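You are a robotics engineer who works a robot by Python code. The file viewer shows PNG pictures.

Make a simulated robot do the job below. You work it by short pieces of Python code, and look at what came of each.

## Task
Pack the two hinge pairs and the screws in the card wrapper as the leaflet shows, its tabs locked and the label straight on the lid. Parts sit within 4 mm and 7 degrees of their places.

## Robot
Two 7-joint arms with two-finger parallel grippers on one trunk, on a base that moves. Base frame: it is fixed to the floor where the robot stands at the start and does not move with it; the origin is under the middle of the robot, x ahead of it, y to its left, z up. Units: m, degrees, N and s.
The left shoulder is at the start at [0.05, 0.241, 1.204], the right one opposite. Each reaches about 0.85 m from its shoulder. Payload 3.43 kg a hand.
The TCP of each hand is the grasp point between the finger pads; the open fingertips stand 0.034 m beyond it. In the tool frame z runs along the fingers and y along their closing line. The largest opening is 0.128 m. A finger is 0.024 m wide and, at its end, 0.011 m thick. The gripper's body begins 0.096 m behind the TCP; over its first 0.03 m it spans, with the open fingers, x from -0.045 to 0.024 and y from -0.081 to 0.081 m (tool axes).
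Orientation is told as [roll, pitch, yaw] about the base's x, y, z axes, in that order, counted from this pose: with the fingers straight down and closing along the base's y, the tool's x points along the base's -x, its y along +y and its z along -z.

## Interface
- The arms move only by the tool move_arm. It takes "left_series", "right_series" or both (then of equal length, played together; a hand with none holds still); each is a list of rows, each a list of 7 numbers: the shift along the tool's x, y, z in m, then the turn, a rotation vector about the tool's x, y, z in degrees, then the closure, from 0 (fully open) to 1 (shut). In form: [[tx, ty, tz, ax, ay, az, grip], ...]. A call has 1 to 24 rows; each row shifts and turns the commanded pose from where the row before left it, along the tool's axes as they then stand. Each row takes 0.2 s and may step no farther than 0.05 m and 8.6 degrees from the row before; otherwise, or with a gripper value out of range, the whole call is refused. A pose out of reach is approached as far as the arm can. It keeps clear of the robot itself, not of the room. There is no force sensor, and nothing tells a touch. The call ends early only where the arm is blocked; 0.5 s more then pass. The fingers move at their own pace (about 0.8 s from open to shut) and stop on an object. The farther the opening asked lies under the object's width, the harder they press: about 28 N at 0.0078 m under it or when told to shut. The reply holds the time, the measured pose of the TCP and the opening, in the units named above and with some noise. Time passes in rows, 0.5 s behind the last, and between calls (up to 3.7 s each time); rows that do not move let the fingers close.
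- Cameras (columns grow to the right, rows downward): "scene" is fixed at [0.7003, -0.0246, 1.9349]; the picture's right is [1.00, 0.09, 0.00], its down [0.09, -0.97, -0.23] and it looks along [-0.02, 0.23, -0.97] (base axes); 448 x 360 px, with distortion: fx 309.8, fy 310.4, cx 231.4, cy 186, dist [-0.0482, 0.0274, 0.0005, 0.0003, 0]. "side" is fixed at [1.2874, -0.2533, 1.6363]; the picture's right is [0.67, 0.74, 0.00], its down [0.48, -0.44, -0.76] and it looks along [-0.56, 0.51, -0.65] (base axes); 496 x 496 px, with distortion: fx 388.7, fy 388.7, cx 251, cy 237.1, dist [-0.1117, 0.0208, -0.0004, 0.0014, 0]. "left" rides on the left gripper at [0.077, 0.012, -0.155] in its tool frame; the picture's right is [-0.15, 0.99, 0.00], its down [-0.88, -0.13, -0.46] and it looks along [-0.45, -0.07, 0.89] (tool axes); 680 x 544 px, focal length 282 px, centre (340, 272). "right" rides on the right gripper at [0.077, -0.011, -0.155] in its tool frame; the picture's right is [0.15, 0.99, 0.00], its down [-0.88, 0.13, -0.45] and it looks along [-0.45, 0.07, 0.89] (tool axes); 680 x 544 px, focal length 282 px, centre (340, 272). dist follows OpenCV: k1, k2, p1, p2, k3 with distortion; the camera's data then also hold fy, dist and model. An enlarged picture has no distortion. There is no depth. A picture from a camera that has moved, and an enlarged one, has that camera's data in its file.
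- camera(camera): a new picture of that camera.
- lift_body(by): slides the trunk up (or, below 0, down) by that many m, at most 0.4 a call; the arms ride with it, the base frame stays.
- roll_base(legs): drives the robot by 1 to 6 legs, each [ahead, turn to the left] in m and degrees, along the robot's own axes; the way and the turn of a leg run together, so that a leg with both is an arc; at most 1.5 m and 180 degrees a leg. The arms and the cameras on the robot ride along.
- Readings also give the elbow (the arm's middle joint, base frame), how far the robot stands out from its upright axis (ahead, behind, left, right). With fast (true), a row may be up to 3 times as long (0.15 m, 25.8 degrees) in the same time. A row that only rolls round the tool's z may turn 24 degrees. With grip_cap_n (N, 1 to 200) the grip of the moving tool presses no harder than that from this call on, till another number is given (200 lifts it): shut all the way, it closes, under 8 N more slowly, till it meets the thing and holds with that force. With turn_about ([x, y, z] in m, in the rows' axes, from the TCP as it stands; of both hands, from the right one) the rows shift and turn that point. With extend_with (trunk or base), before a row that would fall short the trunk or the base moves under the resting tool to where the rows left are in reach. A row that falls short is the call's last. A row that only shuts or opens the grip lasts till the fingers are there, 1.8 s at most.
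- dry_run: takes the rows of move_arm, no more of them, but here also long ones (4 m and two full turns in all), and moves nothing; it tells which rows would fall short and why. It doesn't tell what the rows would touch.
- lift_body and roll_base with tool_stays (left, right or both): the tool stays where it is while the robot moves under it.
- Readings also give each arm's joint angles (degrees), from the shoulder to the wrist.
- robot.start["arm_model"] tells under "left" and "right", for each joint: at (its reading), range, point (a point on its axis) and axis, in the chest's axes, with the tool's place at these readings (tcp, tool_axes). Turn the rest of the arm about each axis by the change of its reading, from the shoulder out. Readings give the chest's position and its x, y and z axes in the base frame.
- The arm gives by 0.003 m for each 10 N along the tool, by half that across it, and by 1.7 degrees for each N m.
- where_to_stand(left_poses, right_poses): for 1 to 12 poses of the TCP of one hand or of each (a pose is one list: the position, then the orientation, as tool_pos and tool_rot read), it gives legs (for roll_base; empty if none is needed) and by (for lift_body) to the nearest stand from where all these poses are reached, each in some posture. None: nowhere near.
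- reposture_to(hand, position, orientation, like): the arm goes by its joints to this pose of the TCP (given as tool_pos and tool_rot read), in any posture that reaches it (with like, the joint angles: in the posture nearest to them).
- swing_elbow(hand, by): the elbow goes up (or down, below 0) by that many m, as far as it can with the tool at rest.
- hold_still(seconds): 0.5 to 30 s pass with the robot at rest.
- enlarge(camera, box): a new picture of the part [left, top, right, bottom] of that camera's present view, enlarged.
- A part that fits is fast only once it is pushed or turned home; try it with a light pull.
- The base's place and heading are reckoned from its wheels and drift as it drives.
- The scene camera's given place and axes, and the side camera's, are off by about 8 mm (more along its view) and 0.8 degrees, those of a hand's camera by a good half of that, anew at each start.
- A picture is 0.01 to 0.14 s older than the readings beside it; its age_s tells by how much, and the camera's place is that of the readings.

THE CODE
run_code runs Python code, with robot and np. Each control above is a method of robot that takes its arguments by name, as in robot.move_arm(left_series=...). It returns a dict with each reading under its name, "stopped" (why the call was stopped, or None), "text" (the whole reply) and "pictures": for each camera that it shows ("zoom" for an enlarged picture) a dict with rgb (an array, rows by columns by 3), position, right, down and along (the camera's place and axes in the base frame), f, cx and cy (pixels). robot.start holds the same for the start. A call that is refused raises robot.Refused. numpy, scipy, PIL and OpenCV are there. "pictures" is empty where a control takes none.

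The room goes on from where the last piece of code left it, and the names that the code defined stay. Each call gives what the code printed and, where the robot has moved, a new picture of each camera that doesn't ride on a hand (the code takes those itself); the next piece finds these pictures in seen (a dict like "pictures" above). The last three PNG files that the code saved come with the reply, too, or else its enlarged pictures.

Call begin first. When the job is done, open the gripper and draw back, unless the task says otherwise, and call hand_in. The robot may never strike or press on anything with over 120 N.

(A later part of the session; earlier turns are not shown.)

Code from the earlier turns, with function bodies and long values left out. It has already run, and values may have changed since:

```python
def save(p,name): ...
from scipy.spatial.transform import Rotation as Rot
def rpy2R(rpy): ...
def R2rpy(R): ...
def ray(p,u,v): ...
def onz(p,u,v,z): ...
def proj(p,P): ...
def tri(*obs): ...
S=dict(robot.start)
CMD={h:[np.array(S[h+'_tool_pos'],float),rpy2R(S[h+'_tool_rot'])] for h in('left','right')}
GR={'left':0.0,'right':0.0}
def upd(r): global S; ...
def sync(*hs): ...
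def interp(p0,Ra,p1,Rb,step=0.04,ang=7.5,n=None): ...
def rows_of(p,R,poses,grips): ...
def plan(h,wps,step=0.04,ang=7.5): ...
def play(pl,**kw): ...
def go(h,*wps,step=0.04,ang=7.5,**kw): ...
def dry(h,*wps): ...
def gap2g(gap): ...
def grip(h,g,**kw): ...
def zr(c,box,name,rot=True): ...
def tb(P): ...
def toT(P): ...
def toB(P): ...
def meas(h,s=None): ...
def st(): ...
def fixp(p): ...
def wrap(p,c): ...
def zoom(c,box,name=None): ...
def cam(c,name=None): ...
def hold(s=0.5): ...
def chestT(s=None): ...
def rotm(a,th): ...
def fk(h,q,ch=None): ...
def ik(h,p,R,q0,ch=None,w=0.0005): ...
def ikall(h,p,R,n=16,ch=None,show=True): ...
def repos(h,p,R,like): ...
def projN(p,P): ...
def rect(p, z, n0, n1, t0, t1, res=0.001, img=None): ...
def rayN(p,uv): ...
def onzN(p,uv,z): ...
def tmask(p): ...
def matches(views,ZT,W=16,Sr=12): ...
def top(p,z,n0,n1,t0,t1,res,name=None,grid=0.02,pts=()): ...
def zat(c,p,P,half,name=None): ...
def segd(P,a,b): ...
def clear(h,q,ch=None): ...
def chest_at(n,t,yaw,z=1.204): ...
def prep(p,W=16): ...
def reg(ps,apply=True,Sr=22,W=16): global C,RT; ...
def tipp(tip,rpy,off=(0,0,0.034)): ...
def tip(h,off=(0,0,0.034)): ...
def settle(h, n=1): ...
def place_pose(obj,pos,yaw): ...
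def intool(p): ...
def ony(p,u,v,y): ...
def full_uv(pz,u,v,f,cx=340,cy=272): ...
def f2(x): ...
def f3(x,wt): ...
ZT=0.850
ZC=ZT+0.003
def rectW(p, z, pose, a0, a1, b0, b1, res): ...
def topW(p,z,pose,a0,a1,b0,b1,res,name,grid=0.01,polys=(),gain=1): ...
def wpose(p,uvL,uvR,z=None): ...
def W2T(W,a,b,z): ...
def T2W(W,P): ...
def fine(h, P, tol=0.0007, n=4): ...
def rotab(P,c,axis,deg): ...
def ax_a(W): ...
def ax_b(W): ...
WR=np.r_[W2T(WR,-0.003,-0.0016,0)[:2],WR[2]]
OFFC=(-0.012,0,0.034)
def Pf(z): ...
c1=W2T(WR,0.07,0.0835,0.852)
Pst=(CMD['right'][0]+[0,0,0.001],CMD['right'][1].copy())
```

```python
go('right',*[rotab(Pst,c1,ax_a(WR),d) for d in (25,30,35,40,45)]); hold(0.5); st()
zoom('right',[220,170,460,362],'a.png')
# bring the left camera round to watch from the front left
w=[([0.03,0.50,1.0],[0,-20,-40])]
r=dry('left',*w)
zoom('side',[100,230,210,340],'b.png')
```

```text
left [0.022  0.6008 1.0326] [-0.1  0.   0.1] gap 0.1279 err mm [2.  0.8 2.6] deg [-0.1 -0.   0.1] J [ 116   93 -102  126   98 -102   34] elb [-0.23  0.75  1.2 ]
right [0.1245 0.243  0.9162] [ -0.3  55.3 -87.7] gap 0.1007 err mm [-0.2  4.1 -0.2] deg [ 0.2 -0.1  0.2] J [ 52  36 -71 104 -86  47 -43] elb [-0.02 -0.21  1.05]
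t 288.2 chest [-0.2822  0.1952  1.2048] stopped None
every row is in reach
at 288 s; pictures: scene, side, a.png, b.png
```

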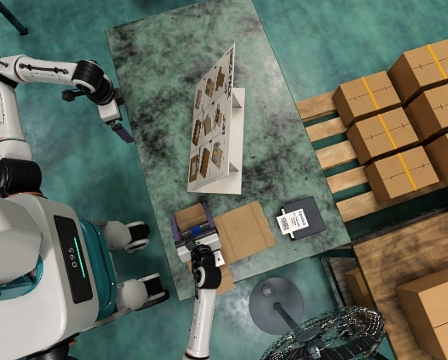

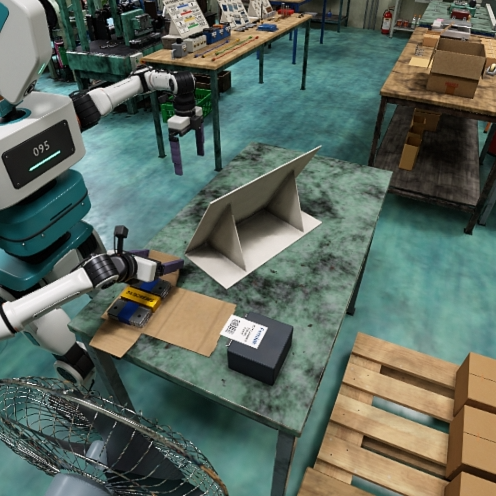

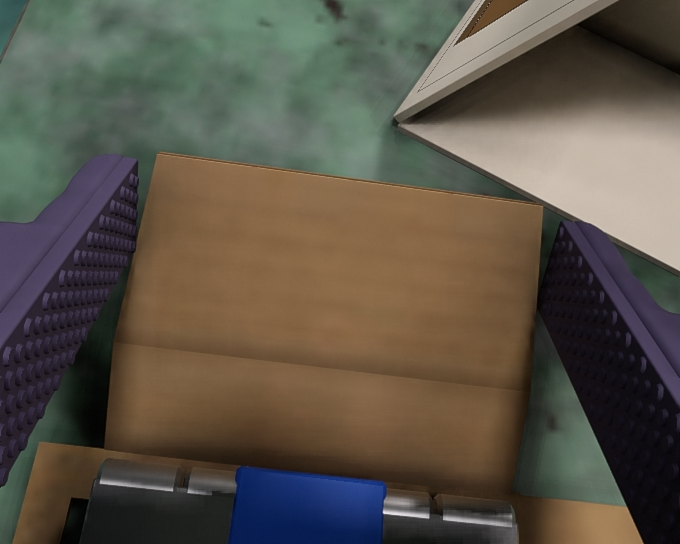

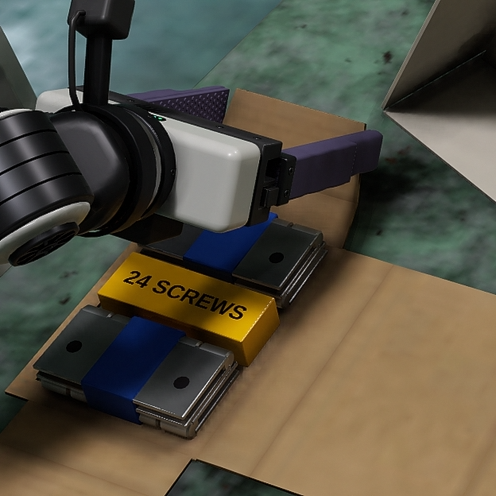

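```python
grip('right',gap2g(0.122)); hold(1.0)
zoom('right',[220,150,460,342],'a.png')
go('right',([0.124,0.22,0.99],[0,20,-88]),step=0.02); hold(0.5)
pa=cam('right'); za=zat('right',pa,[0.131,0.24,ZT+0.02],110,'b.png')
zoom('side',[100,230,210,340],'c.png')
```

```text
at 292 s; pictures: scene, side, a.png, b.png, c.png
```

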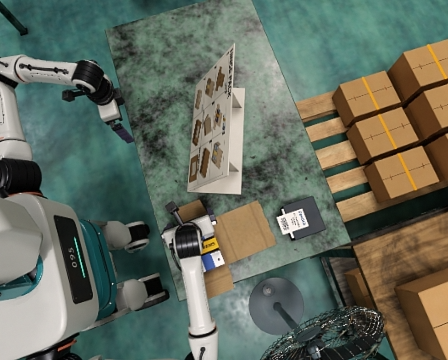

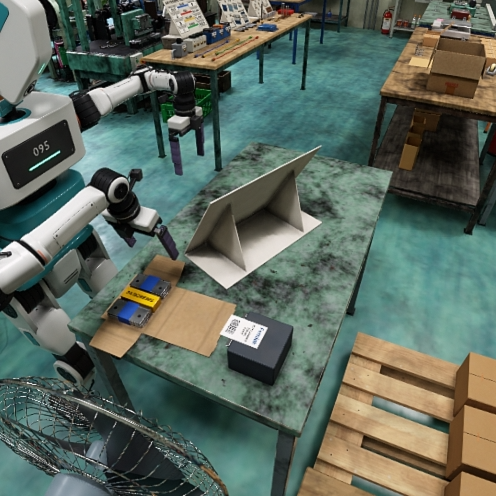

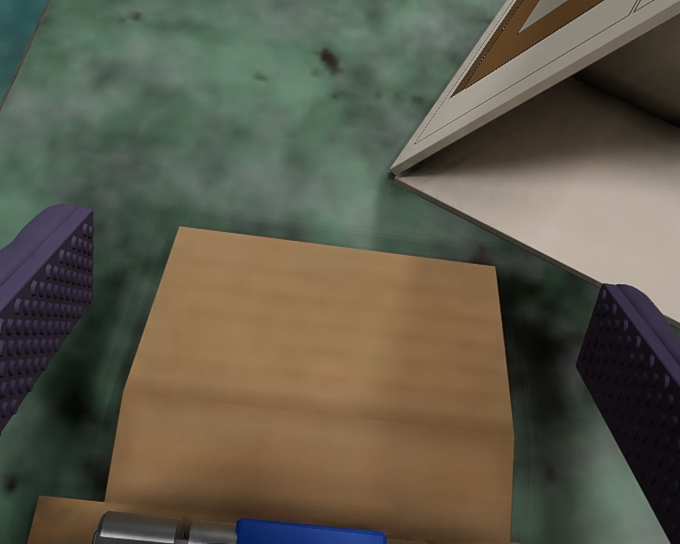

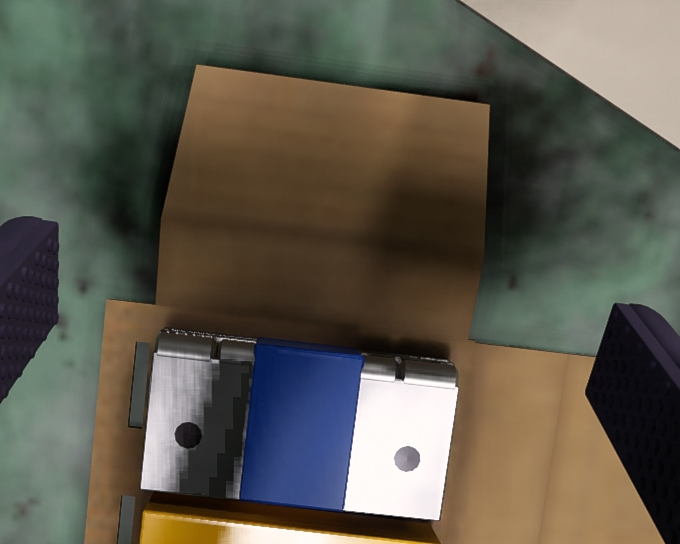

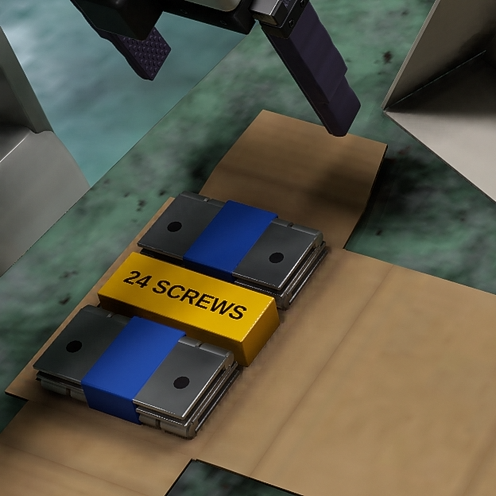

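```python
def rayW(W,p,u,v):
    o,d=ray(p,u,v); o2=T2W(W,o); return o2,T2W(W,o+d)-o2
def onW(W,p,u,v,ax,val):
    o,d=rayW(W,p,u,v); return o+d*(val-o[ax])/d[ax]
def bywidth(W,p,uv1,uv2,width,ax=0):
    # two points that differ only along one wrapper axis, by a known length
    o,d1=rayW(W,p,*uv1); _,d2=rayW(W,p,*uv2); e=np.zeros(3); e[ax]=width
    s=np.linalg.lstsq(np.array([-d1,d2]).T,e,rcond=None)[0]; return o+s[0]*d1,o+s[1]*d2
print(bywidth(WR,za,(196,65),(490,104),0.0945)); print(bywidth(WR,za,(162,217),(481,272),0.1095)); print(bywidth(WR,za,(156,304),(470,339),0.1095))
print(T2W(WR,onz(za,105,299,ZC)))
```

```text
(array([0.0229, 0.1608, 0.8707]), array([0.1174, 0.1622, 0.871 ]))
(array([0.016 , 0.1125, 0.8601]), array([0.1254, 0.109 , 0.86  ]))
(array([0.0166, 0.0831, 0.8562]), array([0.1261, 0.0855, 0.856 ]))
[-0.0014  0.0822  0.853 ]
at 292 s; pictures: none, as the robot has not moved
```

```python
def Rlean(W,yaw,lean_a=0,lean_b=0):
    # lean_a>0: fingers point ahead (wrist toward the robot); lean_b>0: fingers point left
    R=rpy2R([0,0,W[2]+yaw])
    return Rot.from_rotvec(np.radians(lean_b)*ax_a(W)).as_matrix()@Rot.from_rotvec(-np.radians(lean_a)*ax_b(W)).as_matrix()@R
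def PL(b,z,la,a=0.068,lb=0): return tipp(W2T(WR,a,b,z),Rlean(WR,-90,la,lb),off=OFFC)
grip('right',1.0,grip_cap_n=20)
arc=[PL(0.0835+0.0795*np.cos(np.radians(d)),0.852+0.0795*np.sin(np.radians(d))-0.012,20,a=0.060) for d in (13,20,28,36,45)]
w=[PL(0.169,0.93,20,a=0.06),PL(0.169,0.859,20,a=0.06)]
r=dry('right',*w,*arc,PL(0.115,0.89,10),PL(0.083,0.878,0))
go('right',w[0]); go('right',w[1],step=0.02); hold(0.5); st(); print(T2W(WR,tip('right',OFFC)))
zoom('right',[220,130,460,322],'a.png'); zoom('side',[110,200,230,320],'b.png')
```

```text
every row is in reach
left [0.022  0.6007 1.0326] [-0.1  0.   0.1] gap 0.1279 err mm [2.  0.7 2.6] deg [-0.1 -0.   0.1] J [ 116   93 -102  126   98 -102   34] elb [-0.23  0.75  1.2 ]
right [0.0983 0.3193 0.8916] [ 20.1  -0.1 -87.7] gap 0.0 err mm [-0.1  1.8  0.7] deg [-0.1 -0.1  0.1] J [  82   -9 -100   93 -118   86   14] elb [0.07 0.02 1.16]
t 298.8 chest [-0.2822  0.1951  1.2048] stopped None
[0.06   0.1707 0.8597]
at 299 s; pictures: scene, side, a.png, b.png
```

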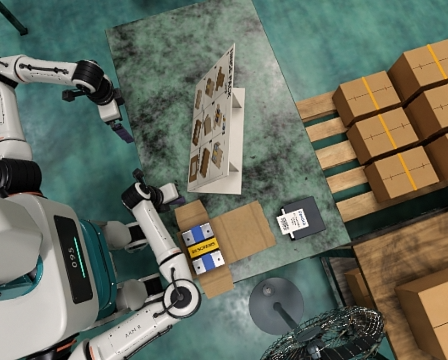

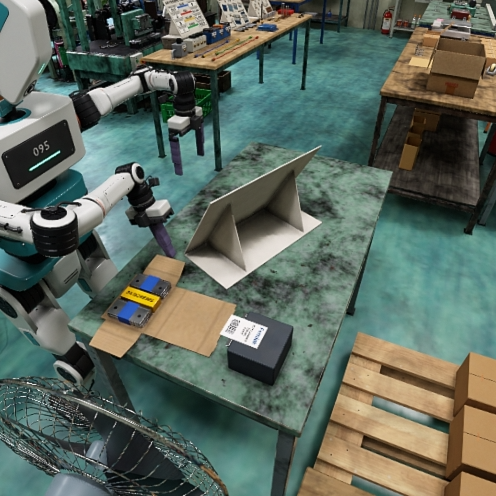

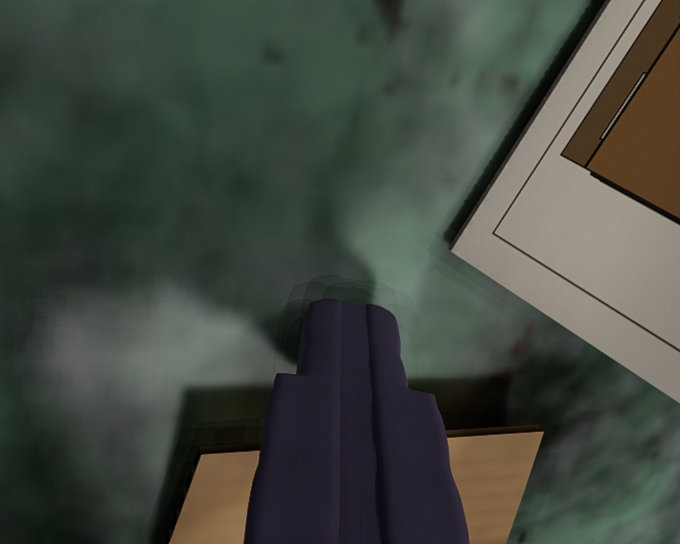

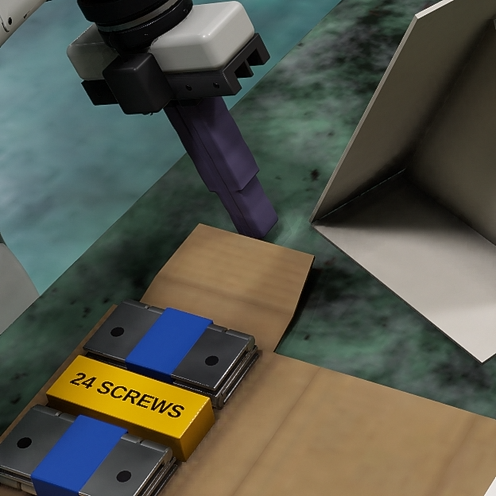

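```python
arc=[PL(0.0835+0.0775*np.cos(np.radians(d)),0.852+0.0785*np.sin(np.radians(d))-0.011,20-(d-13)*0.2,a=0.060+(d-13)*0.0002) for d in (13,17,22,28,34,41,48,55)]
go('right',*arc); hold(0.5); st(); print(T2W(WR,tip('right',OFFC)))
za=zoom('right',[200,150,480,374],'a.png'); zoom('side',[100,220,220,340],'b.png')
```

```text
left [0.0221 0.6008 1.0326] [-0.1  0.   0.1] gap 0.1279 err mm [2.1 0.8 2.6] deg [-0.1 -0.   0.1] J [ 116   93 -102  126   98 -102   34] elb [-0.23  0.75  1.2 ]
right [0.1143 0.2793 0.9378] [ 11.8   0.  -87.7] gap 0.0 err mm [ 1.   2.3 -0.8] deg [ 0.  -0.2  0.1] J [  86    0  -92   96 -106   89    5] elb [ 0.08 -0.02  1.18]
t 301.3 chest [-0.2823  0.1951  1.2048] stopped None
[0.0697 0.1303 0.9045]
at 301 s; pictures: scene, side, a.png, b.png
```

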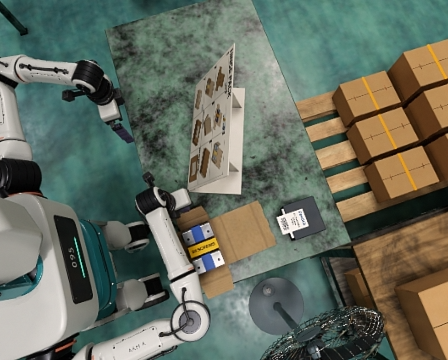

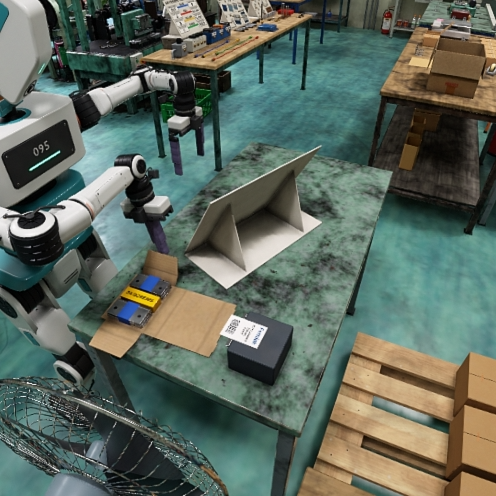

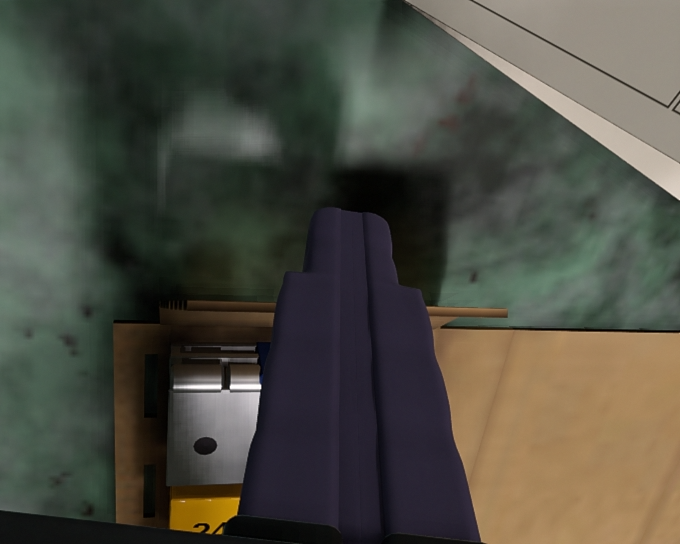

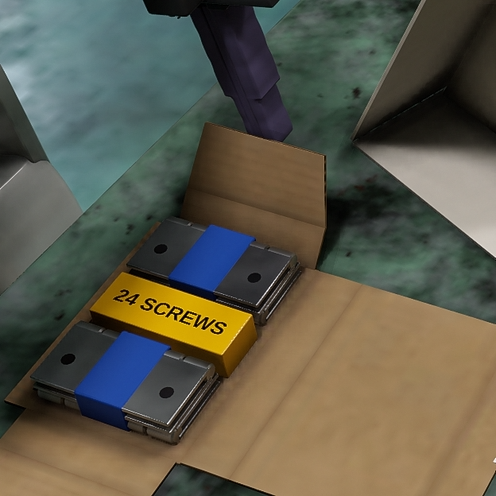

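```python
print(T2W(WR,onz(za,113,323,ZC)),T2W(WR,onz(za,670,333,ZC)),T2W(WR,onz(za,116,520,ZC)))
go('right',PL(0.118,0.905,8,a=0.070),PL(0.106,0.90,4,a=0.071),PL(0.096,0.892,0,a=0.071),PL(0.088,0.884,0,a=0.071),step=0.01); hold(0.5); st(); print(T2W(WR,tip('right',OFFC)))
za=zoom('right',[200,150,480,374],'a.png'); zoom('side',[100,220,220,340],'b.png')
```

```text
[-0.0012  0.0829  0.853 ] [0.2385 0.0853 0.853 ] [-0.0006 -0.0169  0.853 ]
left [0.0203 0.6013 1.0317] [-0.1  0.   0.1] gap 0.1279 err mm [0.3 1.3 1.7] deg [-0.1 -0.   0.1] J [ 116   93 -102  126   98 -102   34] elb [-0.23  0.75  1.2 ]
right [0.1246 0.2411 0.9236] [  0.1   0.1 -87.8] gap 0.0 err mm [0.4 3.7 5.6] deg [ 0.1 -0.1 -0. ] J [ 83   6 -90  91 -97  89  -7] elb [ 0.08 -0.06  1.17]
t 303.9 chest [-0.2825  0.1958  1.2046] stopped None
[0.0716 0.0917 0.8896]
at 304 s; pictures: scene, side, a.png, b.png
```

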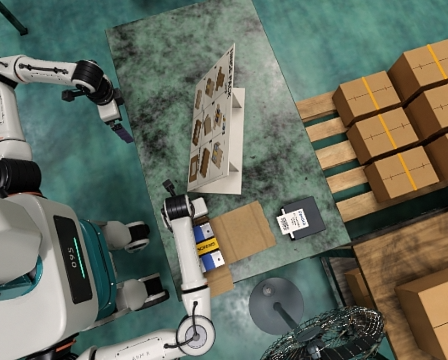

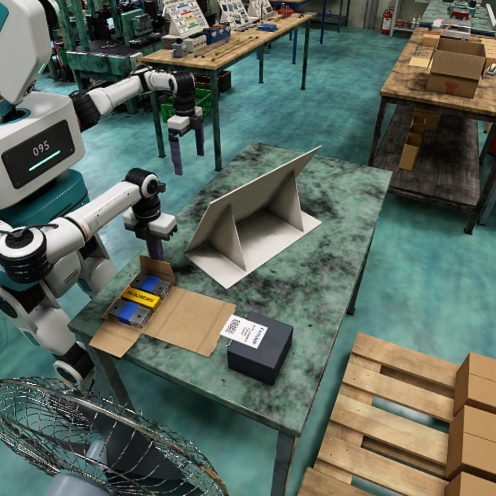

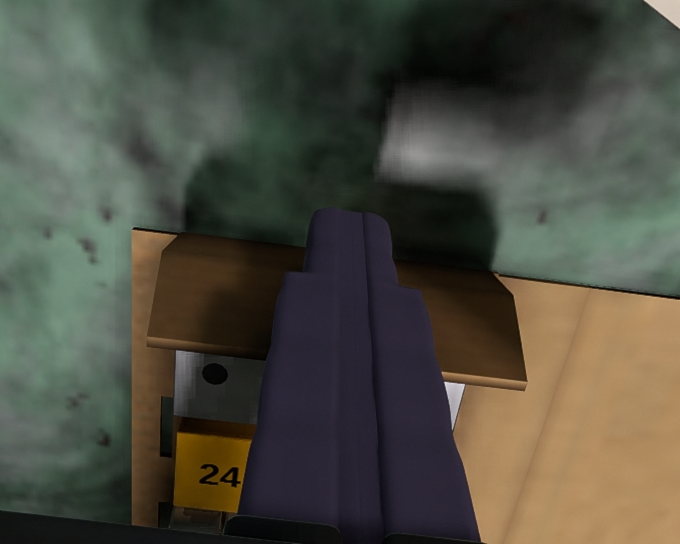

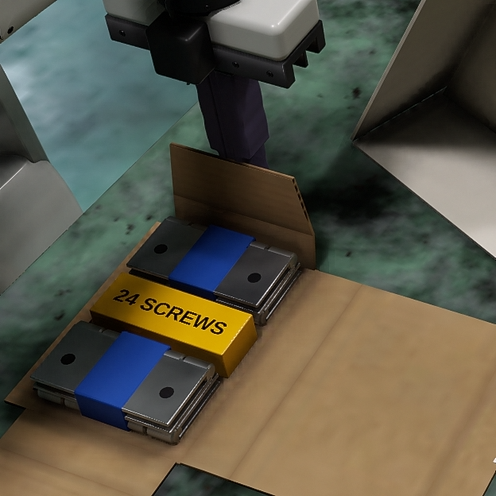

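```python
print('tip',bywidth(WR,za,(147,339),(527,381),0.0945)); print('h2',bywidth(WR,za,(162,250),(513,293),0.1095)); print(T2W(WR,onz(za,132,230,ZC)))
go('right',PL(0.090,0.893,0,a=0.071),step=0.005); hold(0.5); st(); print(T2W(WR,tip('right',OFFC)))
za=zoom('right',[200,150,480,374],'a.png'); zoom('side',[100,220,220,340],'b.png')
```

```text
tip (array([0.0256, 0.0882, 0.9318]), array([0.12  , 0.0896, 0.9309]))
h2 (array([0.0174, 0.0896, 0.8829]), array([0.1269, 0.0909, 0.8823]))
[0.     0.0817 0.853 ]
left [0.0212 0.6016 1.0327] [-0.1  0.   0.1] gap 0.1279 err mm [1.2 1.6 2.7] deg [-0.1 -0.   0.1] J [ 116   93 -102  126   98 -102   34] elb [-0.23  0.75  1.2 ]
right [0.1257 0.2396 0.9273] [  0.    0.1 -87.8] gap 0.0 err mm [1.6 0.2 0.3] deg [ 0.1  0.  -0. ] J [ 83   6 -90  91 -97  90  -7] elb [ 0.08 -0.06  1.17]
t 305.0 chest [-0.2832  0.195   1.2056] stopped None
[0.0726 0.0902 0.8933]
at 305 s; pictures: scene, side, a.png, b.png
```

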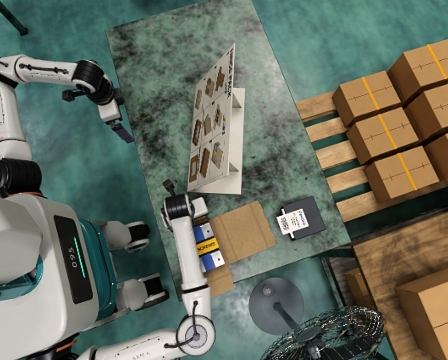

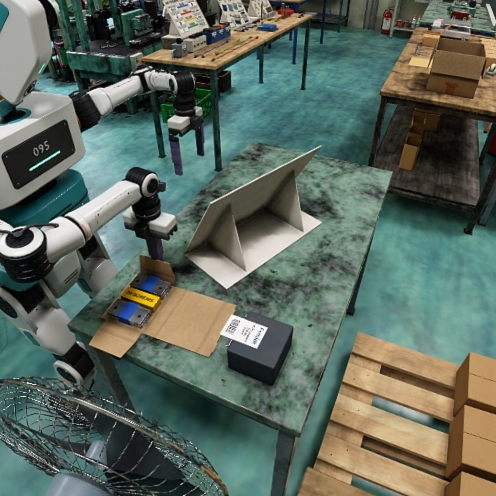

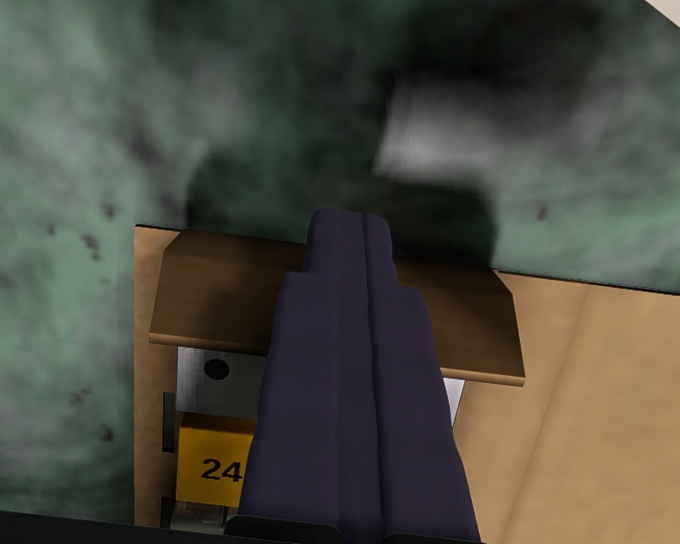

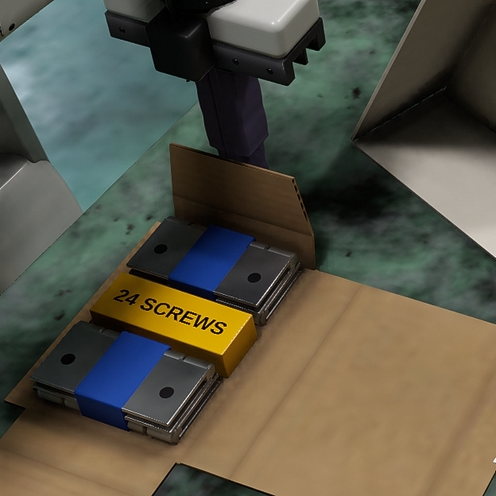

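```python
go('right',PL(0.086,0.8935,0,a=0.071),PL(0.082,0.8935,0,a=0.071),PL(0.078,0.893,0,a=0.071),step=0.01); hold(1.0); st(); print(T2W(WR,tip('right',OFFC)))
za=zoom('right',[200,150,480,374],'a.png')
go('right',PL(0.10,0.895,0,a=0.071),PL(0.13,0.90,8,a=0.071),PL(0.14,0.95,8,a=0.071),step=0.015); hold(1.0)
pa=cam('right'); zb=zat('right',pa,W2T(WR,0.07,0.09,0.88),120,'b.png'); zoom('side',[100,220,220,340],'c.png')
```

```text
left [0.0211 0.6016 1.0325] [-0.1  0.   0.1] gap 0.1279 err mm [1.1 1.6 2.5] deg [-0.1 -0.   0.1] J [ 116   93 -102  126   98 -102   34] elb [-0.23  0.75  1.2 ]
right [0.1249 0.2286 0.9261] [ -0.    0.1 -87.9] gap 0.0 err mm [ 0.4  1.2 -0.9] deg [ 0.1  0.  -0.1] J [ 83   8 -90  92 -97  90  -7] elb [ 0.08 -0.07  1.17]
t 307.0 chest [-0.2832  0.195   1.2056] stopped None
[0.0714 0.0792 0.8921]
at 310 s; pictures: scene, side, a.png, b.png, c.png
```

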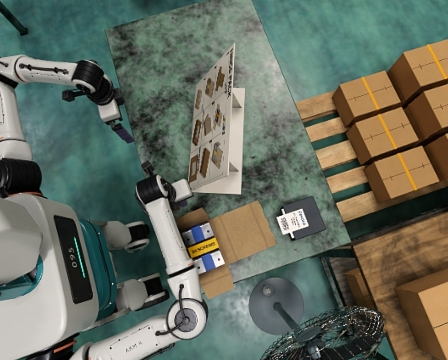

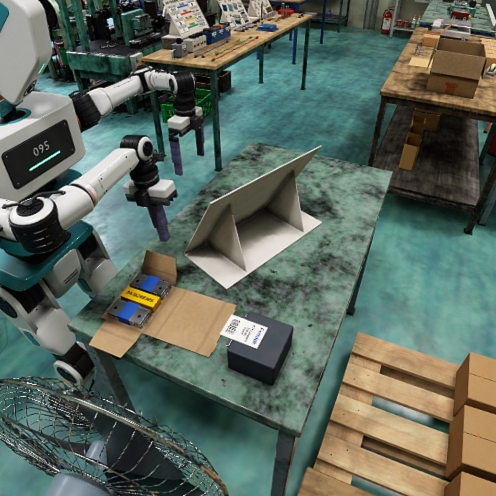

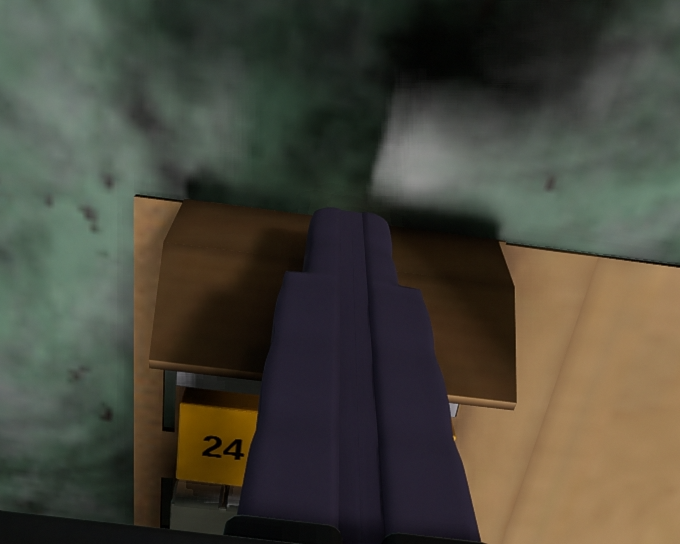

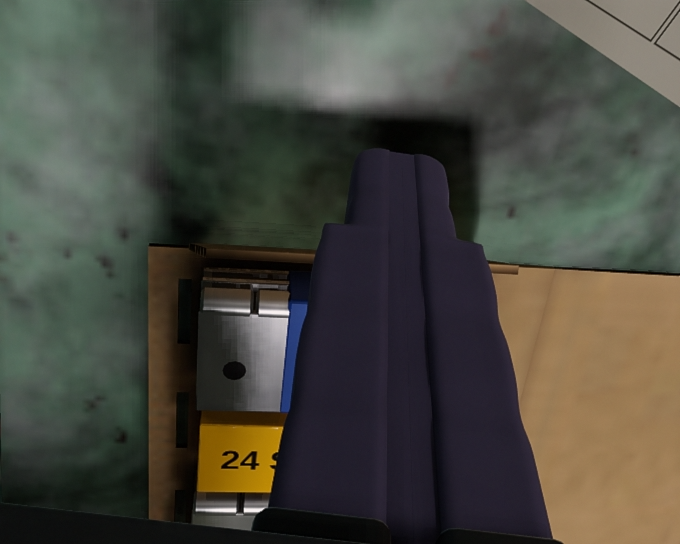

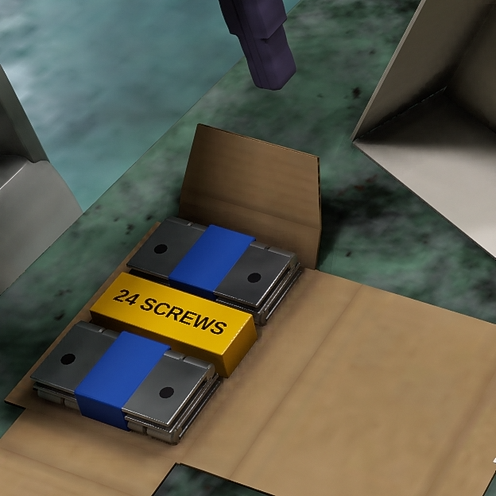

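```python
print('pushed tip',bywidth(WR,za,(150,360),(517,402),0.0945)); print('h2',bywidth(WR,za,(163,243),(515,287),0.1095)); print('h1',bywidth(WR,za,(183,201),(498,240),0.1095)); print(T2W(WR,onz(za,134,196,ZC)))
print('rest tip',bywidth(WR,zb,(190,246),(519,266),0.0945), T2W(WR,zb['position']))
```

```text
pushed tip (array([0.0255, 0.0697, 0.9296]), array([0.12  , 0.0707, 0.929 ]))
h2 (array([0.0172, 0.081 , 0.883 ]), array([0.1267, 0.0821, 0.8826]))
h1 (array([0.0167, 0.0841, 0.8534]), array([0.1262, 0.0857, 0.8529]))
[0.     0.0833 0.853 ]
rest tip (array([0.0201, 0.1247, 0.9319]), array([0.1146, 0.1251, 0.9317])) [0.0345 0.2299 1.1301]
at 310 s; pictures: none, as the robot has not moved
```

```python
def PL45(b,z): return PL(b,z,0,a=0.071,lb=45)
w=[PL(0.14,0.95,0,a=0.071,lb=20),PL45(0.135,0.945),PL45(0.133,0.918)]
ph1=[PL45(*x) for x in [(0.1285,0.915),(0.121,0.9185),(0.113,0.921),(0.103,0.923),(0.0925,0.9235),(0.085,0.923),(0.079,0.922)]]
ph2=[PL45(*x) for x in [(0.072,0.9198),(0.0655,0.9165),(0.060,0.913),(0.0553,0.909)]]
ph3=[PL45(*x) for x in [(0.0505,0.903),(0.047,0.896),(0.045,0.889),(0.0445,0.883)]]
r=dry('right',*w,*ph1,*ph2,*ph3)
go('right',*w); print(fine('right',w[-1],n=2)); dofs=CMD['right'][0]-w[-1][0]; print(dofs)
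sh=lambda L,d:[(p+d,R) for p,R in L]
go('right',*sh(ph1,dofs)); hold(0.5); st(); print(T2W(WR,tip('right',OFFC)))
zoom('side',[100,220,220,340],'a.png')
go('left',([0.02,0.46,0.98],[0,-25,-50])); hold(0.5); pb=cam('left','b.png'); st()
```

```text
every row is in reach
[ 1.3 -0.   0.1]
[ 0.0006  0.0002 -0.0012]
left [0.021  0.6016 1.0325] [-0.1  0.   0.1] gap 0.1279 err mm [1.  1.6 2.5] deg [-0.1 -0.   0.1] J [ 116   93 -102  126   98 -102   34] elb [-0.23  0.75  1.2 ]
right [0.1262 0.2017 0.9545] [ -0.1  45.1 -87.9] gap 0.0 err mm [0.1 0.6 1.2] deg [ 0.1  0.1 -0.1] J [ 61  40 -70 111 -89  57 -31] elb [-0.01 -0.22  1.09]
t 316.7 chest [-0.2832  0.195   1.2056] stopped None
[0.0717 0.0799 0.922 ]
left [0.0205 0.487  0.9902] [ -2.1 -20.2 -40.1] gap 0.1279 err mm [ 0.5 27.  10.2] deg [2.  4.8 9.1] J [ 110   98 -106  144   92  -74    5] elb [-0.26  0.75  1.19]
right [0.1264 0.2018 0.9545] [ -0.1  45.1 -87.9] gap 0.0 err mm [0.2 0.6 1.2] deg [ 0.1  0.1 -0.1] J [ 61  40 -70 111 -89  58 -31] elb [-0.01 -0.23  1.08]
t 319.0 chest [-0.2815  0.196   1.1996] stopped None
at 319 s; pictures: scene, side, a.png, b.png
```

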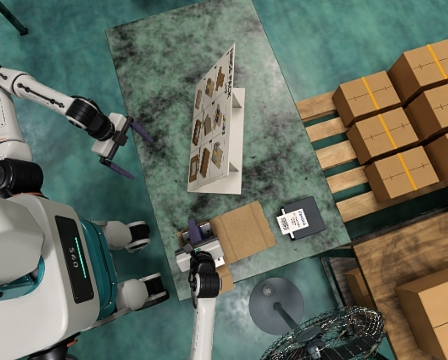

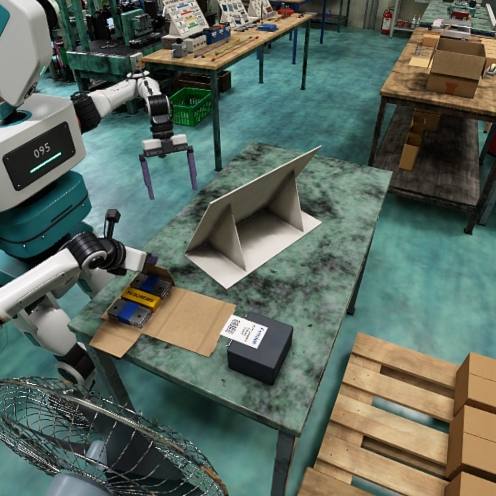

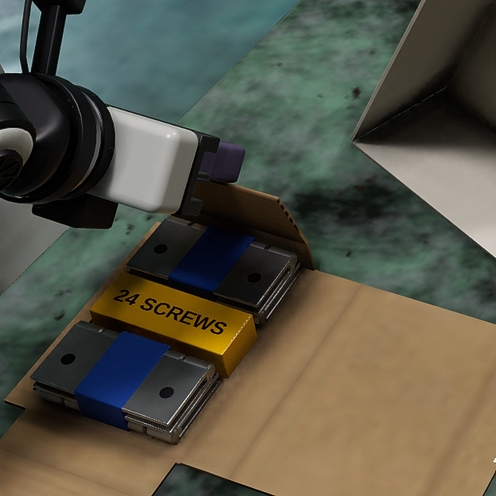

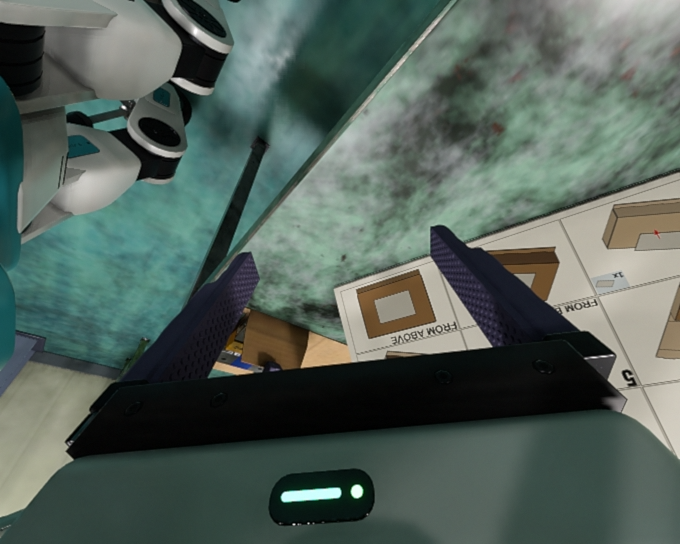

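```python
_play=play
def play(pl,**kw):
    n=max(len(v[0]) for v in pl.values())
    for h in pl:
        po,gr=pl[h]; pl[h]=(po+[po[-1]]*(n-len(po)),gr+[gr[-1]]*(n-len(gr)))
    for i in range(0,n,24):
        a={h+'_series':rows_of(*CMD[h],pl[h][0][i:i+24],pl[h][1][i:i+24]) for h in pl}
        r=upd(robot.move_arm(**a,**kw))
        for h in pl:
            j=min(i+24,n)-1; CMD[h]=list(pl[h][0][j]); GR[h]=pl[h][1][j]
        if r['stopped'] or 'short' in r['text'] or 'blocked' in r['text']:
            print('STOPPED/SHORT:',r['stopped']); print([l for l in r['text'].split('\n') if 'short' in l or 'block' in l]); sync(*pl.keys()); return False
    return True
print(S['text'][:300]); sync('left')
go('left',([0.03,0.58,1.03],[0,0,0])); st()
za=zoom('right',[180,130,500,386],'a.png')
```

```text
clock: 319.0
left_tool_pos: [0.3639, 0.25, 0.9902]
left_tool_rot: [-2.1, -20.2, -16.5]
left_finger_gap: 0.1279
left_joint angles: [109.9, 97.6, -105.7, 143.7, 91.9, -74.1, 5.4]
left_elbow: [0.0053, 0.3763, 1.1856]
right_tool_pos: [0.5752, 0.0311, 0.9545]
right_tool_rot: [-0.1, 45.1, -64.3]
right_fin
left [0.0311 0.5791 1.0311] [-0.1  0.1  0.3] gap 0.1279 err mm [ 1.1 -0.9  1.1] deg [-0.1  0.1  0.3] J [ 111   89  -97  127   99 -101   39] elb [-0.21  0.75  1.21]
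right [0.1264 0.2019 0.9545] [ -0.1  45.1 -87.9] gap 0.0 err mm [0.2 0.7 1.2] deg [ 0.1  0.1 -0.1] J [ 61  40 -70 111 -89  58 -31] elb [-0.01 -0.23  1.08]
t 320.7 chest [-0.2813  0.196   1.1996] stopped None
at 321 s; pictures: scene, side, a.png
```

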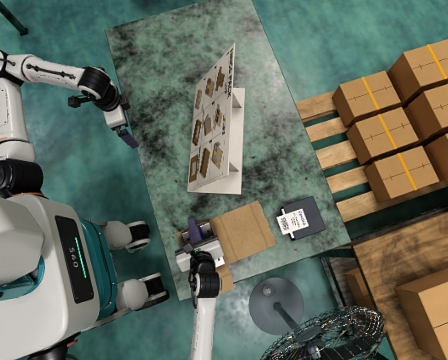

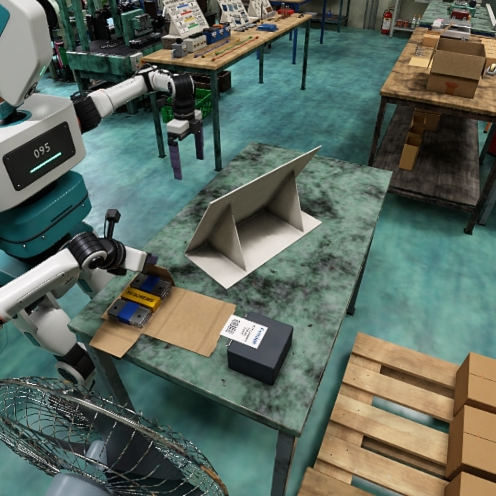

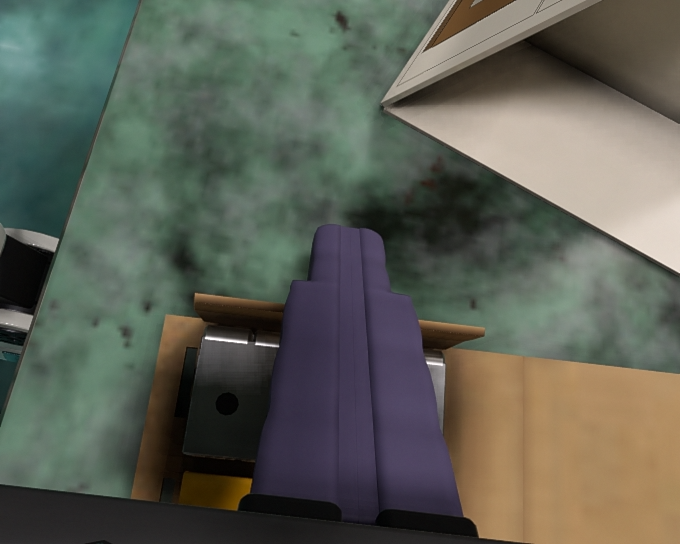

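```python
print('tip',bywidth(WR,za,(195,293),(485,328),0.0945),'hole',T2W(WR,onz(za,227,404,0.875)),'corner',T2W(WR,onz(za,164,314,ZC)))
go('right',*sh(ph2,dofs)); hold(0.5); print(T2W(WR,tip('right',OFFC)),(meas('right')[0]-CMD['right'][0])*1000)
za=zoom('right',[180,130,500,386],'a.png'); zoom('side',[100,220,220,340],'b.png')
```

```text
tip (array([0.0252, 0.0694, 0.9296]), array([0.1197, 0.0703, 0.9299])) hole [0.0351 0.0428 0.875 ] corner [-0.0011  0.0816  0.853 ]
[0.0715 0.0563 0.9081] [-0.1292  0.7138  0.31  ]
at 323 s; pictures: scene, side, a.png, b.png
```

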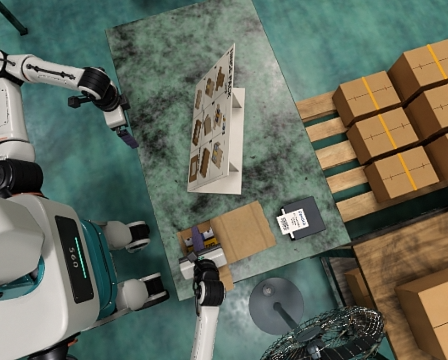

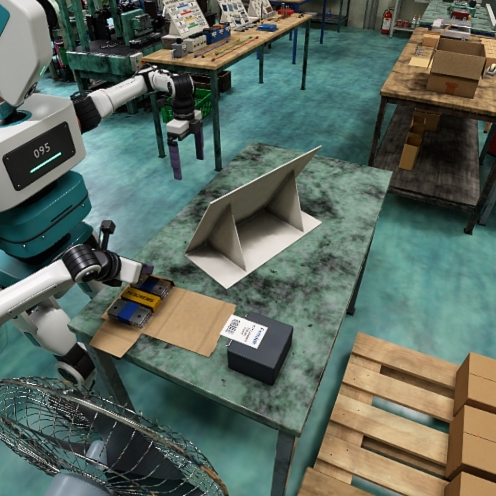

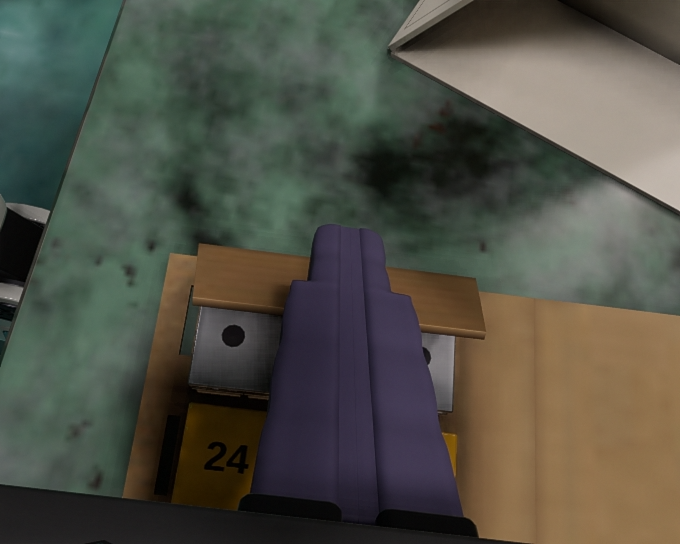

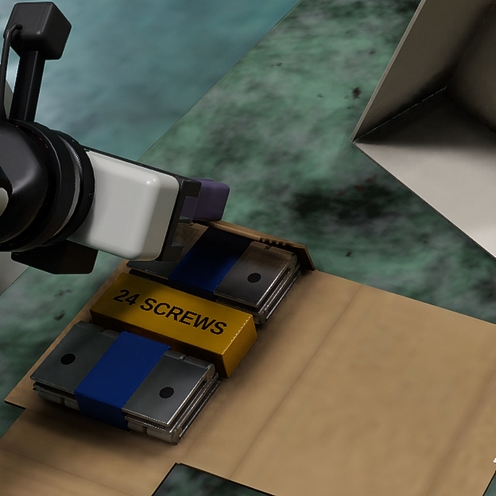

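```python
print('tip',bywidth(WR,za,(192,297),(486,331),0.0945),'h2',bywidth(WR,za,(199,244),(477,278),0.1095),'hole',T2W(WR,onz(za,233,335,0.875)),'corner',T2W(WR,onz(za,170,253,ZC)))
go('right',*sh(ph3,dofs)); hold(0.5); print(T2W(WR,tip('right',OFFC)),(meas('right')[0]-CMD['right'][0])*1000)
za=zoom('right',[180,130,500,386],'a.png'); zoom('side',[100,220,220,340],'b.png')
```

```text
tip (array([0.0243, 0.0443, 0.918 ]), array([0.1187, 0.0455, 0.9184])) h2 (array([0.0161, 0.0763, 0.8831]), array([0.1256, 0.0775, 0.8836])) hole [0.0338 0.0442 0.875 ] corner [-0.0016  0.0824  0.853 ]
[0.0725 0.0451 0.8818] [0.9216 0.3859 0.01  ]
at 324 s; pictures: scene, side, a.png, b.png
```

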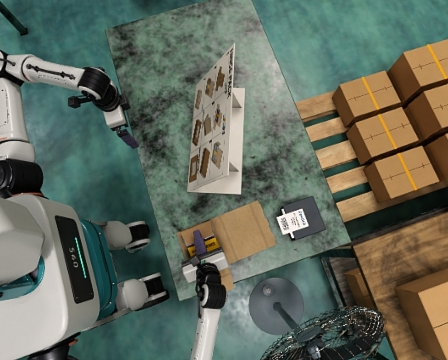

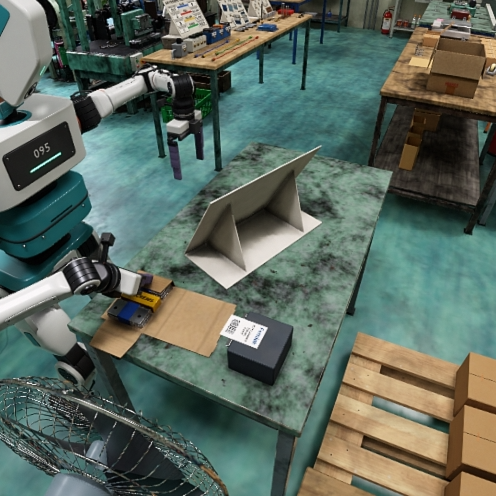

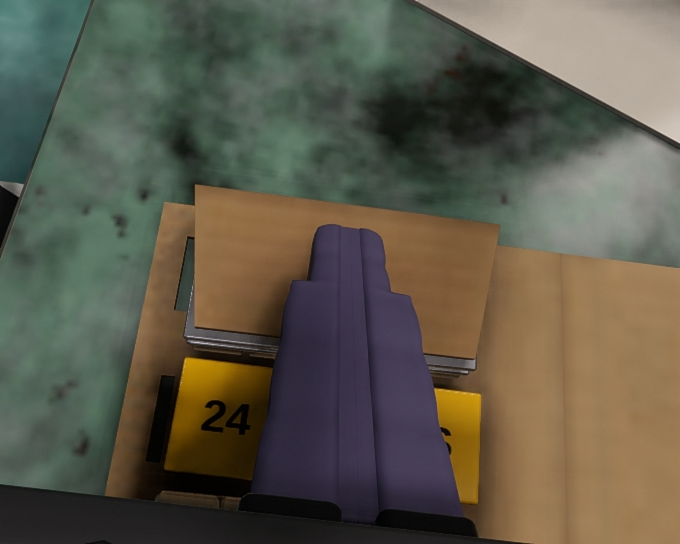

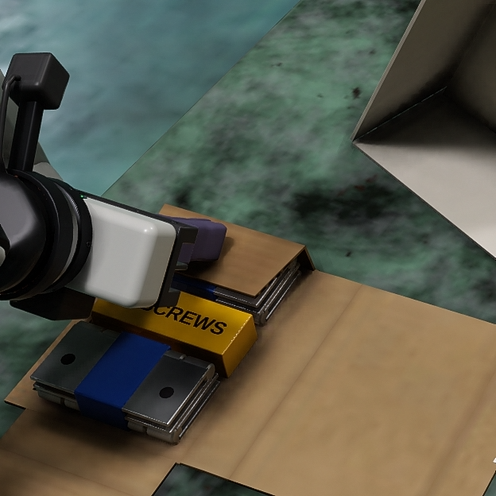

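```python
print('tip',bywidth(WR,za,(194,326),(476,359),0.0945),'h2',bywidth(WR,za,(195,184),(500,224),0.1095),'corner',T2W(WR,onz(za,163,202,ZC)))
go('right',*sh([PL45(0.046,0.881),PL45(0.049,0.881),PL45(0.052,0.881)],dofs)); hold(1.0); print(T2W(WR,tip('right',OFFC)),(meas('right')[0]-CMD['right'][0])*1000)
za=zoom('right',[180,130,500,386],'a.png')
go('right',PL45(0.055,0.90),PL45(0.06,0.93),PL(0.05,0.96,0,a=0.071,lb=10),step=0.015); grip('right',0); hold(0.5)
pa=cam('right'); zb=zat('right',pa,W2T(WR,0.07,0.03,0.88),130,'b.png'); zoom('side',[100,220,220,340],'c.png')
```

```text
tip (array([0.0267, 0.0265, 0.8806]), array([0.1212, 0.0274, 0.8808])) h2 (array([0.0182, 0.0769, 0.8822]), array([0.1276, 0.0778, 0.8827])) corner [0.0006 0.0822 0.853 ]
[0.0714 0.053  0.8797] [-0.3992  0.6903 -0.09  ]
at 331 s; pictures: scene, side, a.png, b.png, c.png
```

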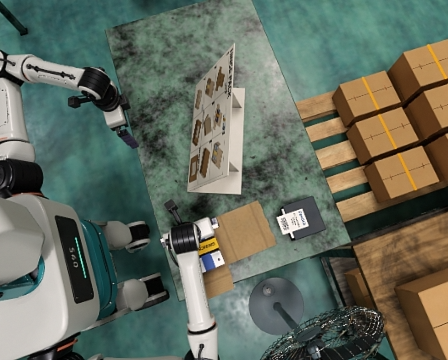

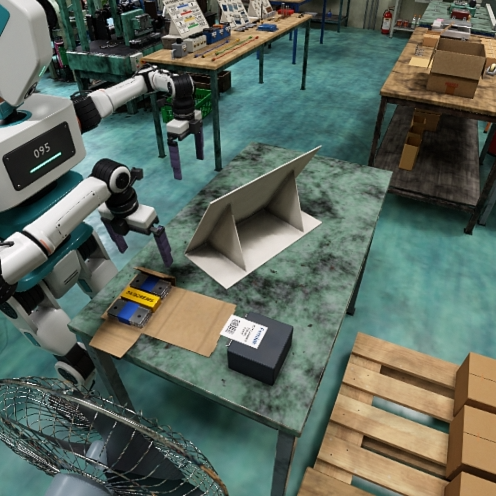

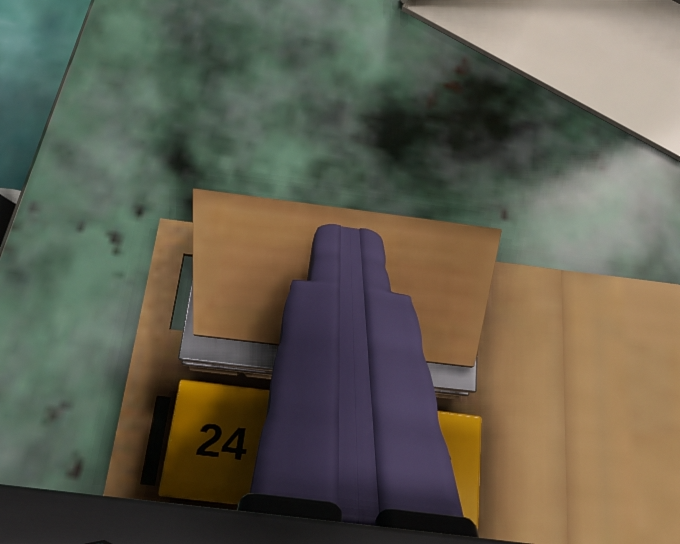

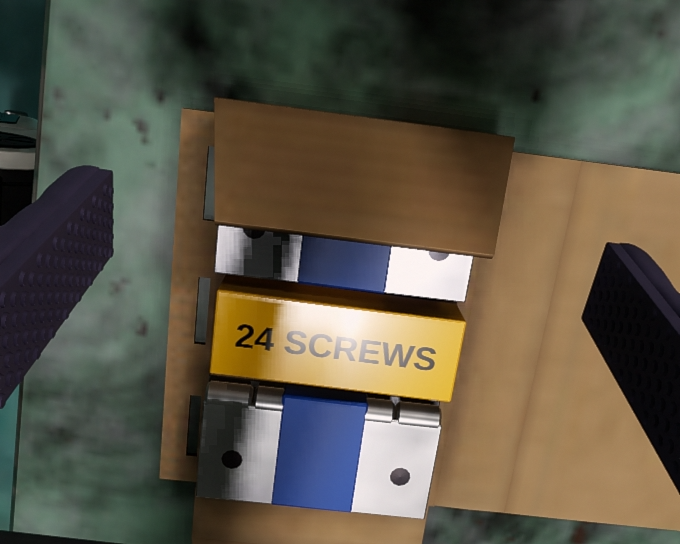

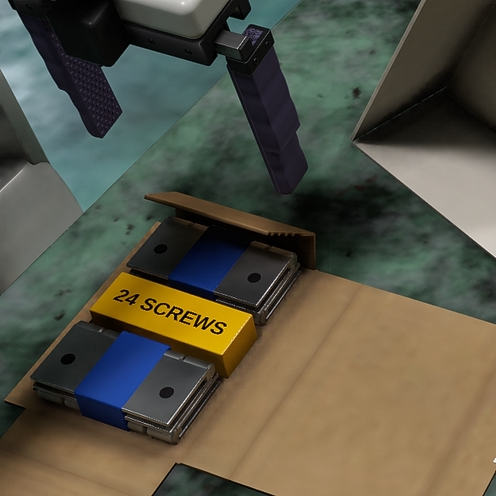

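```python
print('pressed tip',bywidth(WR,za,(193,333),(476,367),0.0945),'h2',bywidth(WR,za,(193,189),(502,229),0.1095))
print('rest tip',bywidth(WR,zb,(214,221),(495,258),0.0945),'h2',bywidth(WR,zb,(215,98),(516,137),0.1095))
Wn=wpose(zb,(181,109),(159,479)); print(Wn,WR)
print('Lhinge inner corners',T2W(Wn,onz(zb,215,273,0.875)),T2W(Wn,onz(zb,466,301,0.875)))
print('Rhinge outer corners',T2W(Wn,onz(zb,196,497,0.875)),T2W(Wn,onz(zb,425,519,0.875)))
print('screws',[T2W(Wn,onz(zb,u,v,0.879)) for u,v in [(217,290),(466,320),(452,401),(209,374)]])
OFFD=(0.012,0,0.034)
for h in('left','right'):
  for yaw,off in((-90,OFFD),(90,OFFC)):
    for lb,b,z in ((-10,-0.138,0.85),(-45,-0.13,0.915),(-45,-0.045,0.883)):
        P=tipp(W2T(WR,0.071,b,z),Rlean(WR,yaw,0,lb),off=off)
        o=ikall(h,*P,n=5,show=False); print(h,yaw,lb,b,[(np.round(q).astype(int).tolist(),round(m)) for q,e,m in o[:2]])
```

```text
pressed tip (array([0.0265, 0.0317, 0.8793]), array([0.121 , 0.0323, 0.8794])) h2 (array([0.0179, 0.0815, 0.8827]), array([0.1274, 0.0826, 0.8833]))
rest tip (array([0.0251, 0.0521, 0.9157]), array([0.1196, 0.0522, 0.9157])) h2 (array([0.0171, 0.0892, 0.883 ]), array([0.1265, 0.0905, 0.8829]))
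width 0.1678734091486636
[0.0573 0.1322 2.6933] [0.0571 0.1348 2.2   ]
Lhinge inner corners [0.0214 0.0247 0.875 ] [0.1218 0.0256 0.875 ]
Rhinge outer corners [ 0.0207 -0.077   0.875 ] [ 0.1214 -0.0762  0.875 ]
screws [array([0.0232, 0.0191, 0.879 ]), array([0.1223, 0.0189, 0.879 ]), array([ 0.1227, -0.0166,  0.879 ]), array([ 0.0227, -0.0167,  0.879 ])]
left -90 -10 -0.138 [([72, -19, -83, 59, -109, 83, 168], 4)]
left -90 -45 -0.13 [([110, -1, -130, 94, -22, 9, 129], 17)]
left -90 -45 -0.045 [([40, 16, -52, 103, -116, 73, 153], 19), ([113, 7, -141, 104, -135, -9, -124], 6)]
left 90 -10 -0.138 [([78, -18, -92, 59, -99, 76, -10], 5), ([70, -19, -80, 59, 67, -84, 167], 4)]
left 90 -45 -0.13 [([73, 12, -86, 94, -100, 47, -9], 35), ([38, -5, -45, 94, 50, -83, 153], 18)]
left 90 -45 -0.045 [([65, 26, -82, 104, -100, 48, -18], 40), ([92, 23, -114, 104, -81, 23, -17], 33)]
right -90 -10 -0.138 [([91, 41, -106, 111, -99, 84, -21], 31)]
right -90 -45 -0.13 [([109, 4, -128, 97, -80, 98, -9], 17), ([111, 2, -131, 97, 103, -94, 170], 2)]
right -90 -45 -0.045 [([102, -11, -127, 81, 103, -99, 171], 1)]
right 90 -10 -0.138 [([85, 42, -99, 111, -102, 89, 159], 13)]
right 90 -45 -0.13 [([112, 2, -131, 97, -77, 94, 170], 2)]
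right 90 -45 -0.045 [([102, -11, -127, 81, -76, 99, 171], 1)]
at 331 s; pictures: none, as the robot has not moved
```

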